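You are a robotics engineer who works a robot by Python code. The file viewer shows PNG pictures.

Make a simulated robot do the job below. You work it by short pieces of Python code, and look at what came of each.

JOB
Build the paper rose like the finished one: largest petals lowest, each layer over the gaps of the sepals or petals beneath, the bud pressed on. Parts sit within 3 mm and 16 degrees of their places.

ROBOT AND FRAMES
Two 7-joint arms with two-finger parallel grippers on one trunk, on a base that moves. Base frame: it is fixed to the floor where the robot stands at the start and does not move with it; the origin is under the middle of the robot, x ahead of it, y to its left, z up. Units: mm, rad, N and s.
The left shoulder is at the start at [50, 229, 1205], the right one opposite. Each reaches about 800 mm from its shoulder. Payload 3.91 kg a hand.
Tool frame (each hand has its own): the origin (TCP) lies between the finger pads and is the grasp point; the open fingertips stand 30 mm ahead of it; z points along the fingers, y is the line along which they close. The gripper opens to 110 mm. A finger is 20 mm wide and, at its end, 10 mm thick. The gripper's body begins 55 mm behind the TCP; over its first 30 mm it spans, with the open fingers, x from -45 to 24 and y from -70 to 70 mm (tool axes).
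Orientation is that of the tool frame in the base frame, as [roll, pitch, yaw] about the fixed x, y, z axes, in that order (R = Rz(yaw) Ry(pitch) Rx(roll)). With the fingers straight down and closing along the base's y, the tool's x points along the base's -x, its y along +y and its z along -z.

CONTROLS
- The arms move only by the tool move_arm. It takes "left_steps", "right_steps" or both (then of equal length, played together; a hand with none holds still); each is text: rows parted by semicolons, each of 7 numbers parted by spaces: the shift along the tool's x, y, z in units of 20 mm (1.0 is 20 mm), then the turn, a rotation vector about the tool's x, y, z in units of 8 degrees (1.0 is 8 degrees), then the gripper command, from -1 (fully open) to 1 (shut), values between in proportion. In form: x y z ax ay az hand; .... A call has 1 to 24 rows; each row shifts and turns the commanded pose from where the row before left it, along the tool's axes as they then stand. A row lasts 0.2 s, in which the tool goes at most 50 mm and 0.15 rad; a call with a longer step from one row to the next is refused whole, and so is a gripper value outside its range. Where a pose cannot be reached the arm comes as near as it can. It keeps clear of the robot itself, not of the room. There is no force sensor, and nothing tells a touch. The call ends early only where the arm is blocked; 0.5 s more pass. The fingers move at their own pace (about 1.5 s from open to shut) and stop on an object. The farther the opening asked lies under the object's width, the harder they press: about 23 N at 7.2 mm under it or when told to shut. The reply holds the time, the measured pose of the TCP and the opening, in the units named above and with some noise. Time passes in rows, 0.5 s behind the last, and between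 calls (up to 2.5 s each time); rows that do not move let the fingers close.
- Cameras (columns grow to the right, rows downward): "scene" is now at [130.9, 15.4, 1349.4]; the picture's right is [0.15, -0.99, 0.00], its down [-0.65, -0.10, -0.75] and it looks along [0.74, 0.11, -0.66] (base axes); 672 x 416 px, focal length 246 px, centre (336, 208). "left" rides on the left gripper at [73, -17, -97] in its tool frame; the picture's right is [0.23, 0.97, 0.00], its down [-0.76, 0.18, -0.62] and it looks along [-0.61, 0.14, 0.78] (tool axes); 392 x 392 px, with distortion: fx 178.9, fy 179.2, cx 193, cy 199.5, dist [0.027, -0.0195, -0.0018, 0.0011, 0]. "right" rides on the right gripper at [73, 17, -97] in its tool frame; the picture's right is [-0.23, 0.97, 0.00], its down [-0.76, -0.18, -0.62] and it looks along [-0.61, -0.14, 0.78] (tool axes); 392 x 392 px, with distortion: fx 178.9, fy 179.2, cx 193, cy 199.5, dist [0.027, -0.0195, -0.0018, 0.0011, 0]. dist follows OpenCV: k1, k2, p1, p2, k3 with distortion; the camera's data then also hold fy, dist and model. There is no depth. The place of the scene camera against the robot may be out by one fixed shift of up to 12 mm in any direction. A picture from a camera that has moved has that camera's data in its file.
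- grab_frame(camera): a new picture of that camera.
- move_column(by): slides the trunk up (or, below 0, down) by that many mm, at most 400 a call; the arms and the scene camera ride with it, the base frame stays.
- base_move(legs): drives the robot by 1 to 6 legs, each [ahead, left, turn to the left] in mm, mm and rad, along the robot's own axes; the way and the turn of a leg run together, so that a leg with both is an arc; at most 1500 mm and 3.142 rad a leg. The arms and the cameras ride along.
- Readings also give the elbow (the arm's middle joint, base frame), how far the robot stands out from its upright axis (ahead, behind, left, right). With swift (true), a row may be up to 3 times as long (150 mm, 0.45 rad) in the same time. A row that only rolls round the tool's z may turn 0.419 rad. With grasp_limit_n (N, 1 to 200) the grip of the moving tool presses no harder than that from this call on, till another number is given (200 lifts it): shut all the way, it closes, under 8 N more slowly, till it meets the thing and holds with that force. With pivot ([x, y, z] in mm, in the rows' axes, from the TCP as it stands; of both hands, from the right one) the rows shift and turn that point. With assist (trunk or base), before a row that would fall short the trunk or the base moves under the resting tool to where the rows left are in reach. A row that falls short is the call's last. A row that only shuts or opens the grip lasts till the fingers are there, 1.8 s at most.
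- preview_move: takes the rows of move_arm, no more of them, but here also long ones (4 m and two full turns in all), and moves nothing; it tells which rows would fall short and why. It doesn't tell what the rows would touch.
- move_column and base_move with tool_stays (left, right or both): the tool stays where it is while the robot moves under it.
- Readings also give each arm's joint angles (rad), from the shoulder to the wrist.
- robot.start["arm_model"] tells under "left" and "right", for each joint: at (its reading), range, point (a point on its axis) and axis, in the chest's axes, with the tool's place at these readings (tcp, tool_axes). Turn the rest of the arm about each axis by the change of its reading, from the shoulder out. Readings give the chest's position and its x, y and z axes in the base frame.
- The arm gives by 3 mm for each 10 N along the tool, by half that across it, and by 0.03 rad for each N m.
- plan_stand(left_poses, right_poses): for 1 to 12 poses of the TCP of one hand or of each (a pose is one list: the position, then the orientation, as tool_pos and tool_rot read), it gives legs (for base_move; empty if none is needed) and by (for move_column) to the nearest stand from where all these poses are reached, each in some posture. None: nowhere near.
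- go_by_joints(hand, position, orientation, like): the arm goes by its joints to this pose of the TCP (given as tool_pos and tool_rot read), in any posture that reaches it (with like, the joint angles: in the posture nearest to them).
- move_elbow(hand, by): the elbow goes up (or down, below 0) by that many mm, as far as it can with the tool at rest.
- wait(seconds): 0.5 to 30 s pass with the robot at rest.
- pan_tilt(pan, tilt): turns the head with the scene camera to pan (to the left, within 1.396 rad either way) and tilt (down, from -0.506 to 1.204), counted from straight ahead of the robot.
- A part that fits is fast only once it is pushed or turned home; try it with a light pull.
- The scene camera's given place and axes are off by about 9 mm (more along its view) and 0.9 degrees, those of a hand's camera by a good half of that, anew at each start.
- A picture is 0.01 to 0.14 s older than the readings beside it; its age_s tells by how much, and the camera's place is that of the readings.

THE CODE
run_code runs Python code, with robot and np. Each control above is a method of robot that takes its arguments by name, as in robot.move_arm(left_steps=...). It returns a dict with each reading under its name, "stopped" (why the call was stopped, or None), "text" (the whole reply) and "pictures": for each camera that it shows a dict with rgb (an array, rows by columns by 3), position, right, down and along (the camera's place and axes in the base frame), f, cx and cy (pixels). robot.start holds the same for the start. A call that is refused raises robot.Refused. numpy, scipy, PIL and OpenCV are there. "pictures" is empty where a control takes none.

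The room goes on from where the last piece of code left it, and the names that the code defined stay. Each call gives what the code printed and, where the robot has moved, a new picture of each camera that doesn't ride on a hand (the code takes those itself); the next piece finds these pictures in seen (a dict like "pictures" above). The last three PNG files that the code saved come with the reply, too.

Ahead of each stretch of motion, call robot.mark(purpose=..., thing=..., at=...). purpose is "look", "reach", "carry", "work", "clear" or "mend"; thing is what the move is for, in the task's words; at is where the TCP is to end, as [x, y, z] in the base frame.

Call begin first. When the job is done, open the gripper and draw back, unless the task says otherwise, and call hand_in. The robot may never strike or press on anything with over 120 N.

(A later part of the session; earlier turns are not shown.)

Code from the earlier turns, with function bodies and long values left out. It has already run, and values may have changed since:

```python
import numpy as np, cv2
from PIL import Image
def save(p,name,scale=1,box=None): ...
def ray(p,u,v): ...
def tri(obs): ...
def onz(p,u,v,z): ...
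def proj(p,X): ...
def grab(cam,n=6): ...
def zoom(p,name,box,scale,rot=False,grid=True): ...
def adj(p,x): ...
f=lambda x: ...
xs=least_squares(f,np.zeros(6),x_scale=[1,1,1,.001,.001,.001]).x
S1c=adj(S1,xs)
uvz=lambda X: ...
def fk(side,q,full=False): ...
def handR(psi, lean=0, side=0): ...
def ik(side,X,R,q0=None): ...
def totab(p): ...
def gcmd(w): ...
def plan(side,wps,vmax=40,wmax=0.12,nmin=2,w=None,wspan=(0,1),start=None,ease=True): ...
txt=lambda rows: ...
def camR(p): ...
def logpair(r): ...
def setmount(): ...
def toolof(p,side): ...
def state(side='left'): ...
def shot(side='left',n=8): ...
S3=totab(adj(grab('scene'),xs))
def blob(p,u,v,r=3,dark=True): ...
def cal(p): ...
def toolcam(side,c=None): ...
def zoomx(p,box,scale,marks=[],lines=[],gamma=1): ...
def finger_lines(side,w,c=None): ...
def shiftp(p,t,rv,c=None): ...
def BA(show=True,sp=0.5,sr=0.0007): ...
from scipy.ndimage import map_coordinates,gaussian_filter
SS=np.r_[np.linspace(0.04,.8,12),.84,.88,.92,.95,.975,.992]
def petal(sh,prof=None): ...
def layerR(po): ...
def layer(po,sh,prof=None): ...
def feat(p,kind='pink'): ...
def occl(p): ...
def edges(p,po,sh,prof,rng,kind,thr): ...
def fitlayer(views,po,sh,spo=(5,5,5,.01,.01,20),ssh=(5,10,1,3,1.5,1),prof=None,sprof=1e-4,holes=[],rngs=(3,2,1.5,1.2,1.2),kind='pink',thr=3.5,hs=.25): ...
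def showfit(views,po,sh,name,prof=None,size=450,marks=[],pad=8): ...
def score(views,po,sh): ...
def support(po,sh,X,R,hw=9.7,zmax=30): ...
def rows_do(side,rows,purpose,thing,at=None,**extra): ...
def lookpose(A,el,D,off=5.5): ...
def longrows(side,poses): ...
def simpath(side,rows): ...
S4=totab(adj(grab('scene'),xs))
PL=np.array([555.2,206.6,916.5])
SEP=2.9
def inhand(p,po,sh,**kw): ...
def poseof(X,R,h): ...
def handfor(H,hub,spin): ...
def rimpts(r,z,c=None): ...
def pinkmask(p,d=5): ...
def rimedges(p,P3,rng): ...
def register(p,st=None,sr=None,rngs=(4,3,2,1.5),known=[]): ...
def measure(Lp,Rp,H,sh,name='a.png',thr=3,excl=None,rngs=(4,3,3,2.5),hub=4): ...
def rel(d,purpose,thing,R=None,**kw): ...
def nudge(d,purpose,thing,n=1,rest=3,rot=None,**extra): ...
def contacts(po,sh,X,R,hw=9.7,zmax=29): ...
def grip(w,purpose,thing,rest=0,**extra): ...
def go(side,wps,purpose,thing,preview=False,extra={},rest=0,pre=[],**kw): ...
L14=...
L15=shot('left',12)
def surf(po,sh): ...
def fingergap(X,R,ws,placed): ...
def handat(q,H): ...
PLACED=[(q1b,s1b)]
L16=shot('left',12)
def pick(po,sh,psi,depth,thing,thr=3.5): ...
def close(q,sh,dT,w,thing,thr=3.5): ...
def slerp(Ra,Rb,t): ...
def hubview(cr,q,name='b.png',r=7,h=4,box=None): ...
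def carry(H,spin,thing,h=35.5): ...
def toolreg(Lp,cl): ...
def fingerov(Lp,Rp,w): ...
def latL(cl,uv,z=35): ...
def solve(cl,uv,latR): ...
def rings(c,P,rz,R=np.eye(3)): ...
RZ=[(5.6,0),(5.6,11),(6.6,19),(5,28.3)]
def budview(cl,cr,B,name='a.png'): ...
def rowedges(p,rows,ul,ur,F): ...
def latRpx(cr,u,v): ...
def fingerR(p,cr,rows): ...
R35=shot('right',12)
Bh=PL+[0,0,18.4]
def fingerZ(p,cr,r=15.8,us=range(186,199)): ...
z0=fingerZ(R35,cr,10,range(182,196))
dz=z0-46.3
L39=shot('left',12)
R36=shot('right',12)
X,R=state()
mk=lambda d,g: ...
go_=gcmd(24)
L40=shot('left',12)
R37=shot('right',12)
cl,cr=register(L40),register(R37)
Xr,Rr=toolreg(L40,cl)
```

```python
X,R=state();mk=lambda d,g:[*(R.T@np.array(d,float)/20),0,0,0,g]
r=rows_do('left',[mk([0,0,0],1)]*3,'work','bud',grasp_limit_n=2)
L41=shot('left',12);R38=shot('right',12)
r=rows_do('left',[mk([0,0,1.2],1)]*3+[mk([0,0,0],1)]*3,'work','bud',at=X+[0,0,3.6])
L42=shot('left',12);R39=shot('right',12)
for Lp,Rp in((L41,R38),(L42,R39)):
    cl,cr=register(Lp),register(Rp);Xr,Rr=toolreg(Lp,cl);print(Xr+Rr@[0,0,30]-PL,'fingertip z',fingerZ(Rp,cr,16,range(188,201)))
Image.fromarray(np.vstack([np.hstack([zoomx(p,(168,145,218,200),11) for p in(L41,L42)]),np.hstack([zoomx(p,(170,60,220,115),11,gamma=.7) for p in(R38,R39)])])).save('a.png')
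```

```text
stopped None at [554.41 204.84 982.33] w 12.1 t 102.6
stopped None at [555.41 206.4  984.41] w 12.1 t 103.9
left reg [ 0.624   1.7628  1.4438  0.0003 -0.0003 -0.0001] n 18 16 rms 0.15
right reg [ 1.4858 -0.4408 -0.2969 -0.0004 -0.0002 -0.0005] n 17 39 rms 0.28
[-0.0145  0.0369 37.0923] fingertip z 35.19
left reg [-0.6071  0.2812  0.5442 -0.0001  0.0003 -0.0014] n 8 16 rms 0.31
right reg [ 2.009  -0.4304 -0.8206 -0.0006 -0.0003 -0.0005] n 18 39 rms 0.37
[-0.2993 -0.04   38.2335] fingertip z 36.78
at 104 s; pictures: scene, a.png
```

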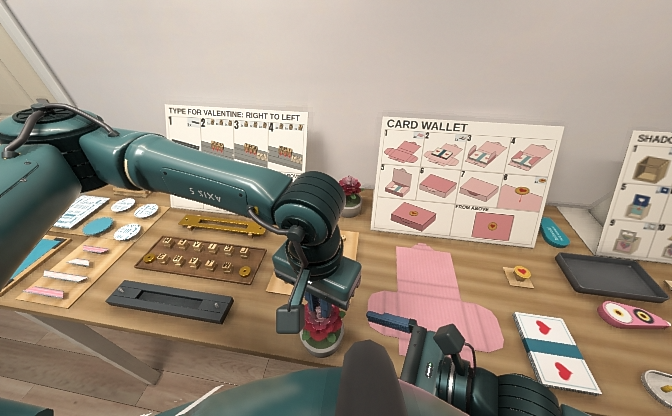

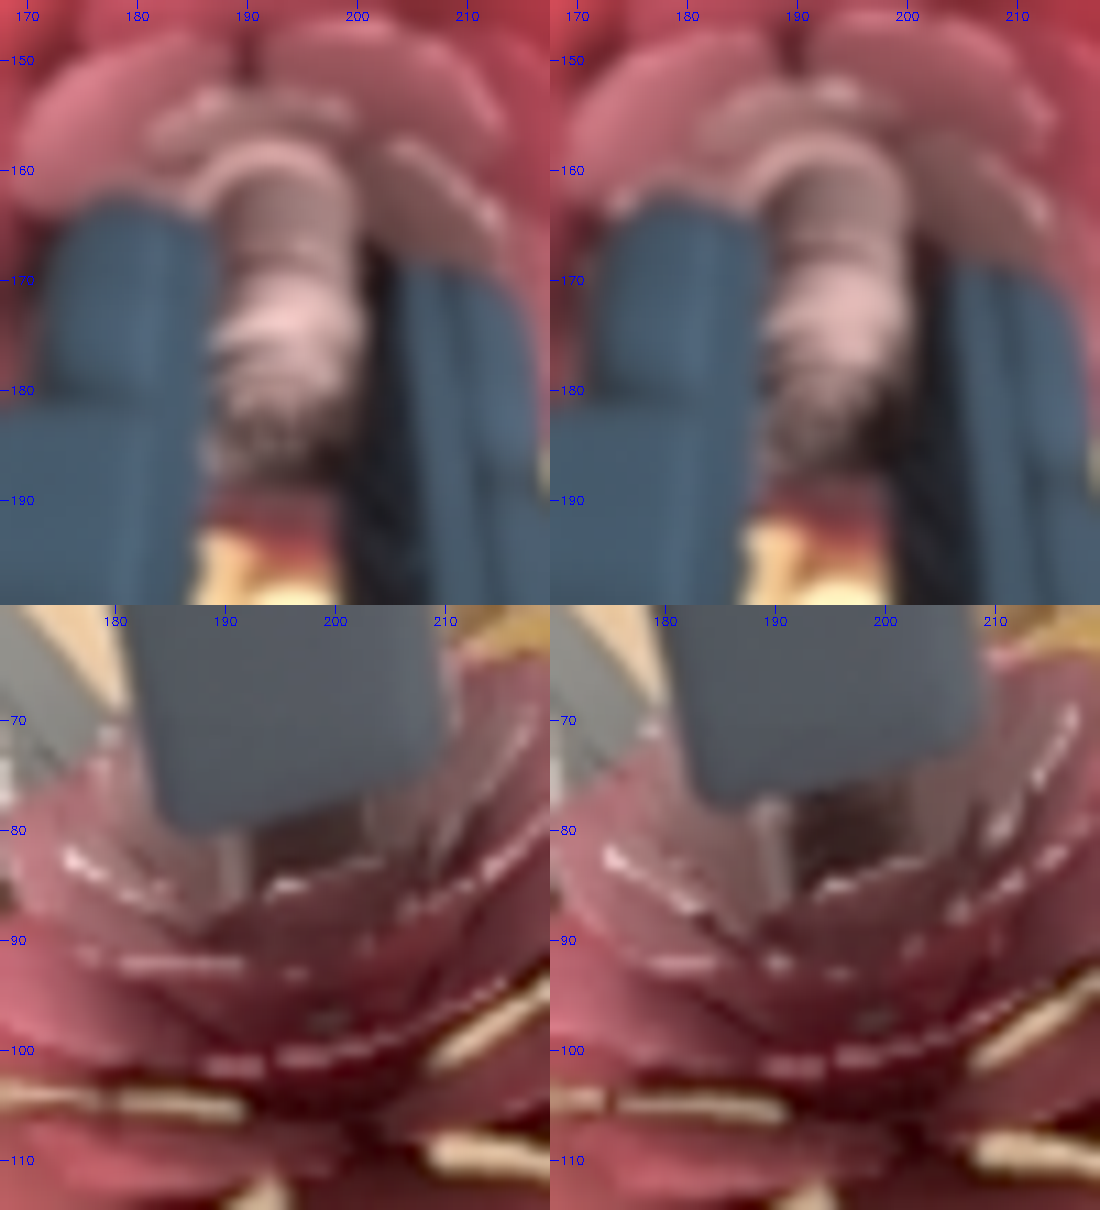

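```python
rows_do('left',[[0,0,0,0,0,0,gcmd(30)]],'clear','bud',grasp_limit_n=200)
X,R=state()
r=go('left',[(X+[0,0,30],R),([615,200,1035],R)],'clear','paper rose',vmax=32,rest=3,w=110,wspan=(.3,.31))
L43=shot('left',16);R40=shot('right',16);cl=register(L43);cr=register(R40,st=1.5)
u,v=proj(cl,PL+[0,0,20])[0].round().astype(int)
Image.fromarray(np.hstack([zoomx(cl,(u-55,v-60,u+55,v+60),6),zoomx(cr,(145,35,255,155),6)])).save('a.png')
res=[]
for i,(po,sh) in enumerate(PLACED):
    po=po.copy();po[:2]=PL[:2];po[3:5]=0
    q,_,_=fitlayer([cl,cr],po,sh,ssh=[1e-3]*6,spo=(.5,.5,1,1.5,1.5,8),rngs=(2,2,1.5),thr=2);res.append((q,sh));print(i+1,(q[:3]-PL).round(1),'spin',((q[5]-SEP+18)%72-18).round(1))
ln=lambda c,ids:[l for i in ids for l in proj(c,layer(*res[i]).reshape(-1,3)).reshape(5,-1,2)]
Image.fromarray(np.vstack([np.hstack([zoomx(cl,(u-55,v-60,u+55,v+60),4,lines=ln(cl,ids)) for ids in([0,3],[1,4],[2])]),np.hstack([zoomx(cr,(145,35,255,155),4,lines=ln(cr,ids)) for ids in([0,3],[1,4],[2])])])).save('b.png')
```

```text
stopped None at [556.07 206.39 985.41] w 30.0 t 104.5
8 rows; at [ 613.72  199.24 1034.35] err [-1.28 -0.76 -0.65] rot err [-0.23 -0.01 -0.06] w 110.0 q [1.641, 0.48, -1.59, 2.016, -1.513, 1.559, -1.922] t 106.2
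left reg [-0.4816  1.3679 -0.2886  0.0004  0.0001 -0.0142] n 39 0 rms 0.28
right reg [ 2.0448 -0.3773 -1.2008 -0.0002 -0.     -0.0002] n 16 40 rms 0.27
pose [554.9  206.56 918.21   0.16   0.03  39.48] sd [0.08 0.1  0.14 0.33 0.25 0.28] shape [32.76 12.26 -0.82 14.24  0.23  0.85] n [37, 51] rms px 0.2 tip r,z [38.   7.8]
1 [-0.3 -0.   1.7] spin 36.6
pose [555.45 207.2  923.22   2.44  -0.15   2.8 ] sd [0.11 0.12 0.21 0.41 0.41 0.31] shape [29.74 23.63 -0.65 12.67  0.93  0.36] n [40, 32] rms px 0.22 tip r,z [33.2 12.3]
2 [0.2 0.6 6.7] spin -0.1
pose [555.18 206.39 926.27   0.89  -0.35  37.56] sd [0.17 0.18 0.16 0.47 0.41 0.87] shape [26.77 33.56 -0.13 11.22  1.17  0.39] n [20, 29] rms px 0.23 tip r,z [28.3 15.2]
3 [-0.  -0.2  9.8] spin 34.7
pose [554.93 206.79 929.54  -0.05   1.03   7.8 ] sd [0.28 0.42 0.29 0.81 0.66 1.62] shape [24.36 44.54 -0.82  9.65  0.33 -0.13] n [1, 29] rms px 0.27 tip r,z [23.4 17. ]
4 [-0.3  0.2 13. ] spin 4.9
pose [555.2  206.54 933.8   -0.03   0.14  38.79] sd [0.28 0.44 0.25 0.61 0.96 1.63] shape [21.46 54.89 -0.58  7.5   0.17 -3.57] n [3, 12] rms px 0.13 tip r,z [18.3 14. ]
5 [-0.  -0.1 17.3] spin 35.9
at 106 s; pictures: scene, a.png, b.png
```

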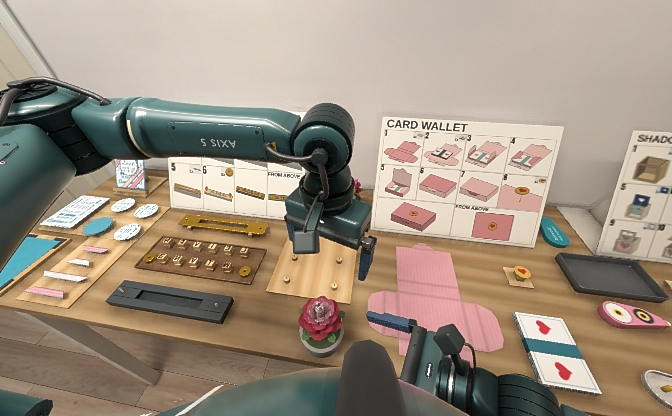

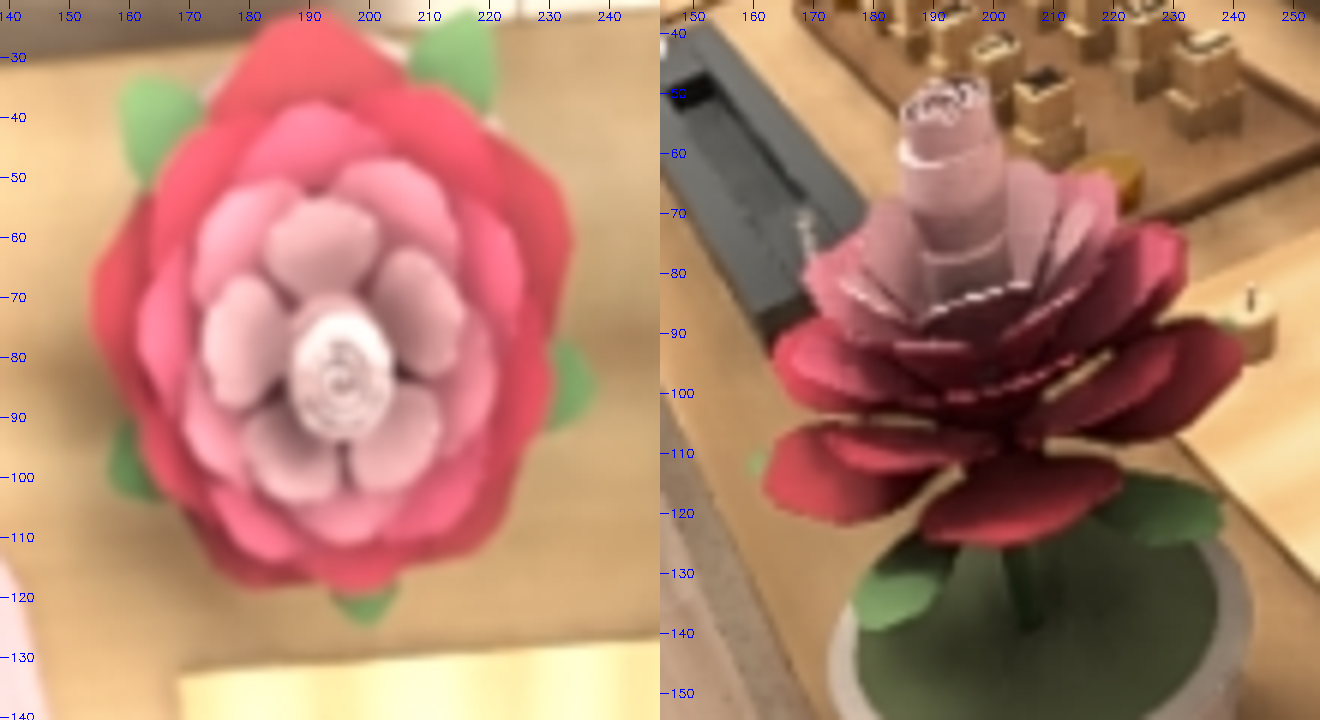

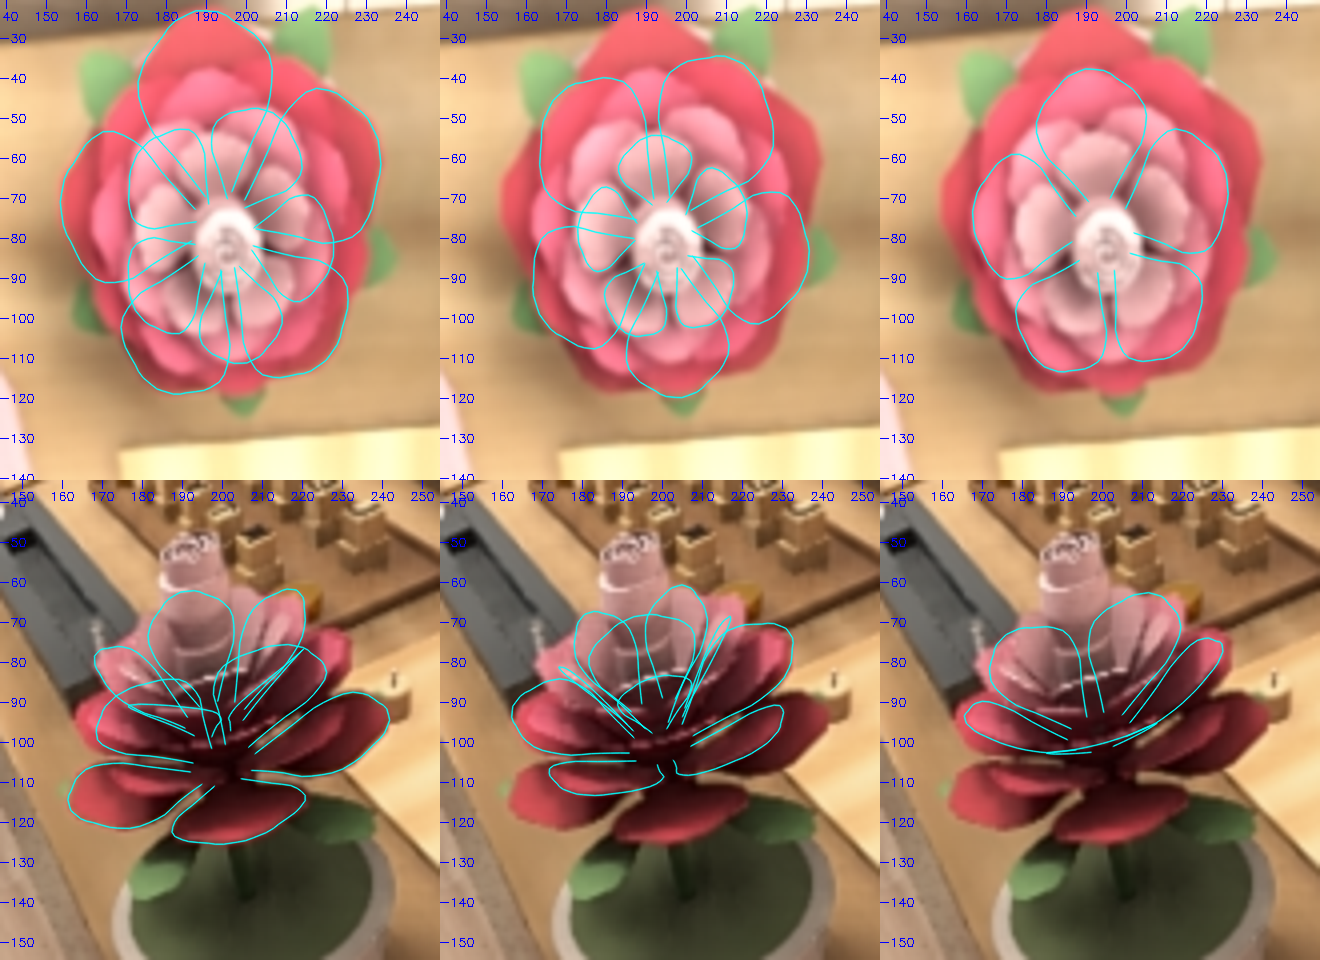

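```python
F0=np.array([929.5,200.2,916.5])
def model_lines(c,P):
    ls=[]
    for po,sh in PLACED:
        r_,z_=petal(sh)[len(SS)][[0,2]];ls+=rings(c,np.r_[P[:2],po[2]+P[2]-PL[2]],[(r_,z_)])
    return ls+rings(c,P,[(34.6,881-916.5),(43.8,0),(5,46.7)])
ims=[]
for p in(L14,L15,L16):
    c=register(p);u,v=proj(c,F0)[0].round().astype(int);box=(u-20,v-20,u+20,v+24)
    q=dict(c);a=c['rgb'].astype(float);q['rgb']=np.clip((a-60)*1.45,0,255).astype(np.uint8)
    ims.append(np.vstack([zoomx(q,box,11,gamma=1.8),zoomx(q,box,11,gamma=1.8,lines=model_lines(c,F0))]))
Image.fromarray(np.hstack(ims)).save('a.png')
S9=totab(adj(grab('scene'),xs));ims=[]
for c in(S3,S4,totab(S1c)):
    u,v=proj(c,F0)[0].round().astype(int);box=(u-20,v-26,u+20,v+18)
    ims.append(np.vstack([zoomx(c,box,11),zoomx(c,box,11,lines=model_lines(c,F0))]))
Image.fromarray(np.hstack(ims)).save('b.png')
```

```text
left reg [-1.0485 -0.9536 -0.035   0.      0.0001 -0.0002] n 17 32 rms 0.2
left reg [-0.3819 -0.7122  0.877  -0.0001  0.0002 -0.0006] n 11 34 rms 0.22
left reg [-0.497  -0.639   0.3788  0.      0.0004 -0.0001] n 10 35 rms 0.16
at 106 s; pictures: a.png, b.png
```

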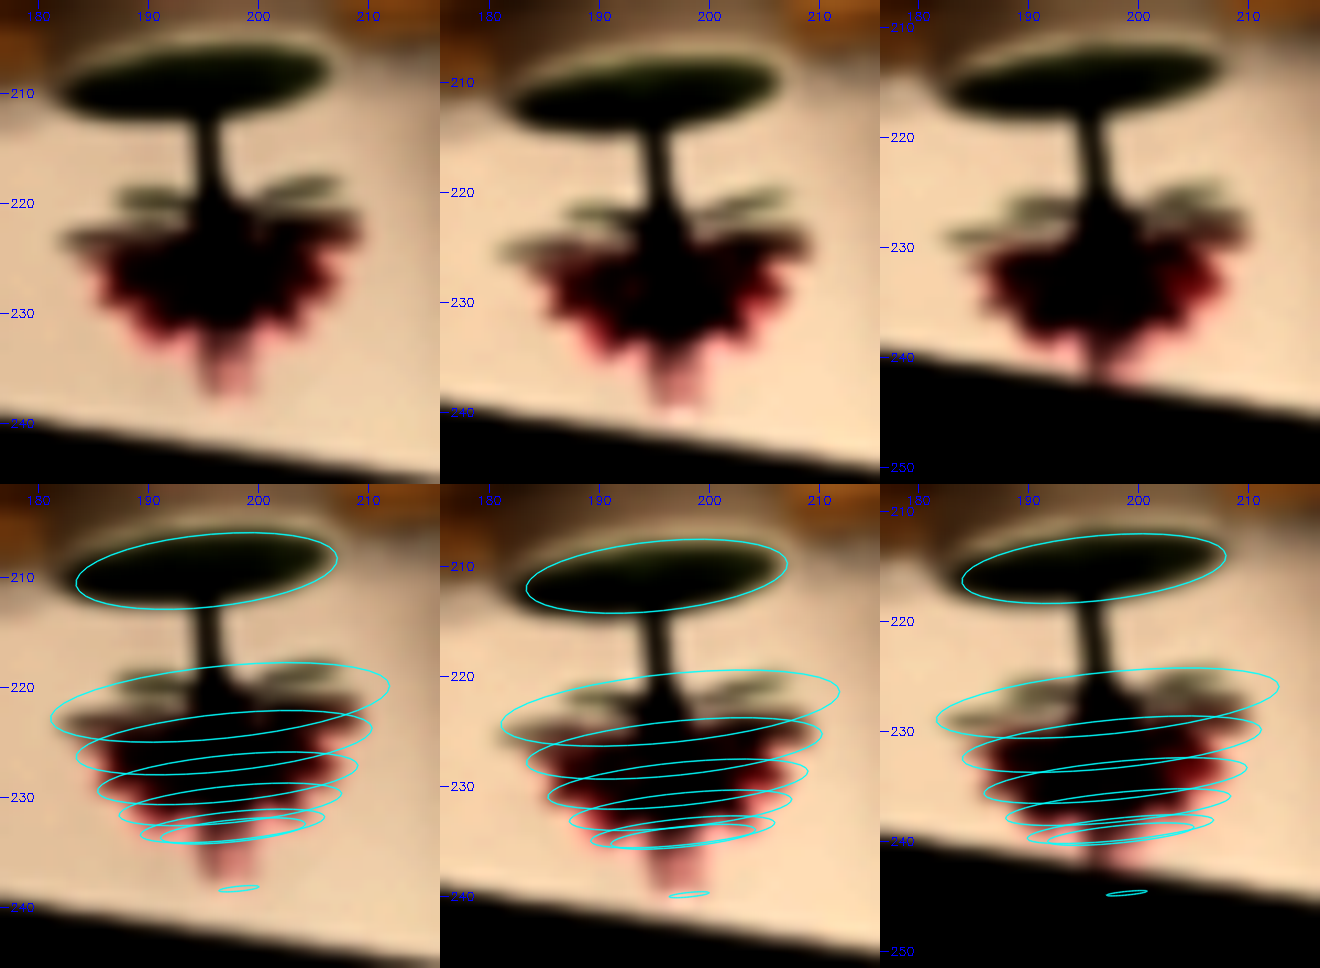

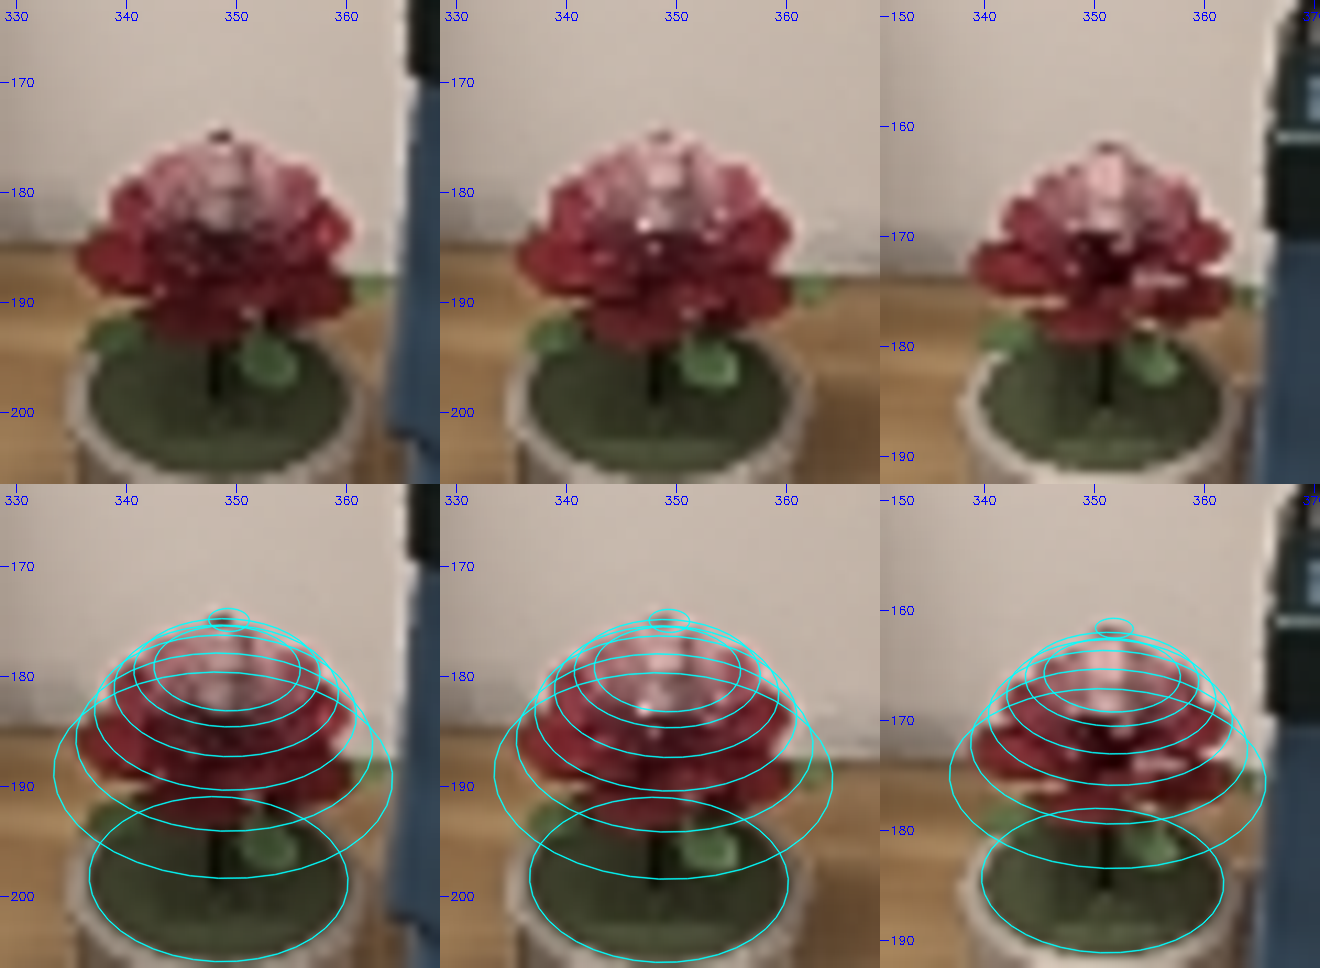

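```python
X,R=state('right')
r=go('right',[(X+[-12,-45,70],R)],'clear','paper rose',vmax=35,rest=1)
S=grab('scene');Image.fromarray(zoomx(S,(255,160,405,370),4.5)).save('a.png')
print(r['left_grip_width'],r['right_grip_width'])
```

```text
5 rows; at [499.7   86.24 971.21] err [  3.31  10.35 -19.11] rot err [ 0.07 -0.09 -0.21] w 110.2 q [0.23, 1.166, -1.063, 2.506, -2.407, 0.25, -0.045] t 107.3
110.0 110.2
at 107 s; pictures: scene, a.png
```

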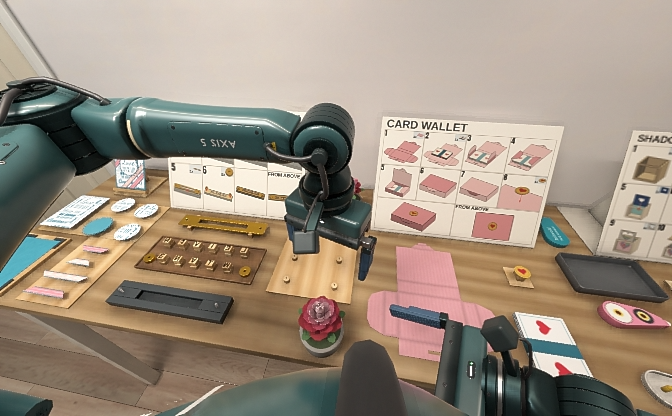

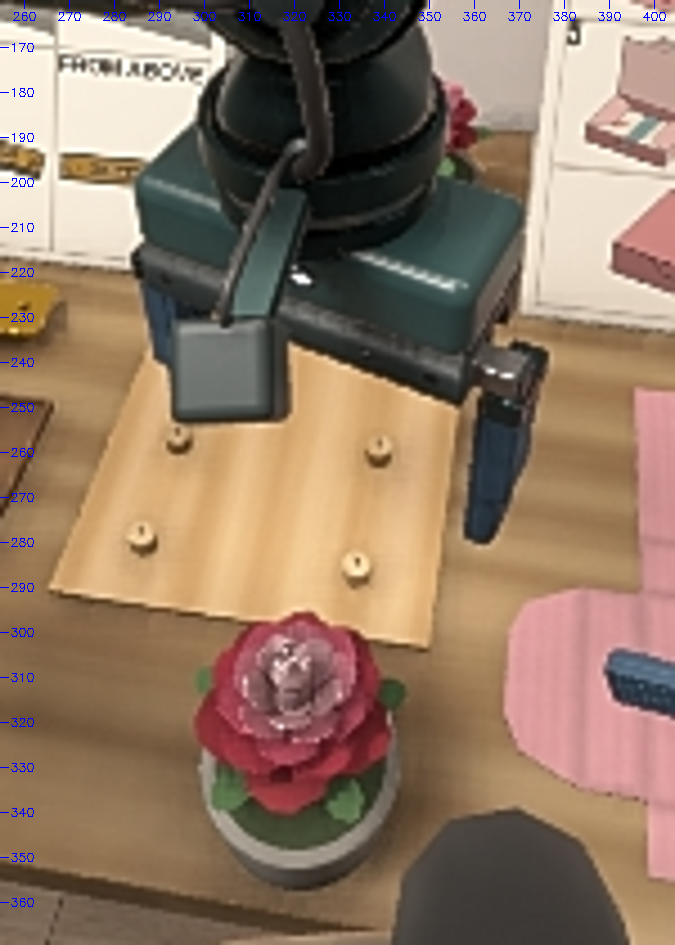

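Request:
hand_in()

```text
Handed in.
```

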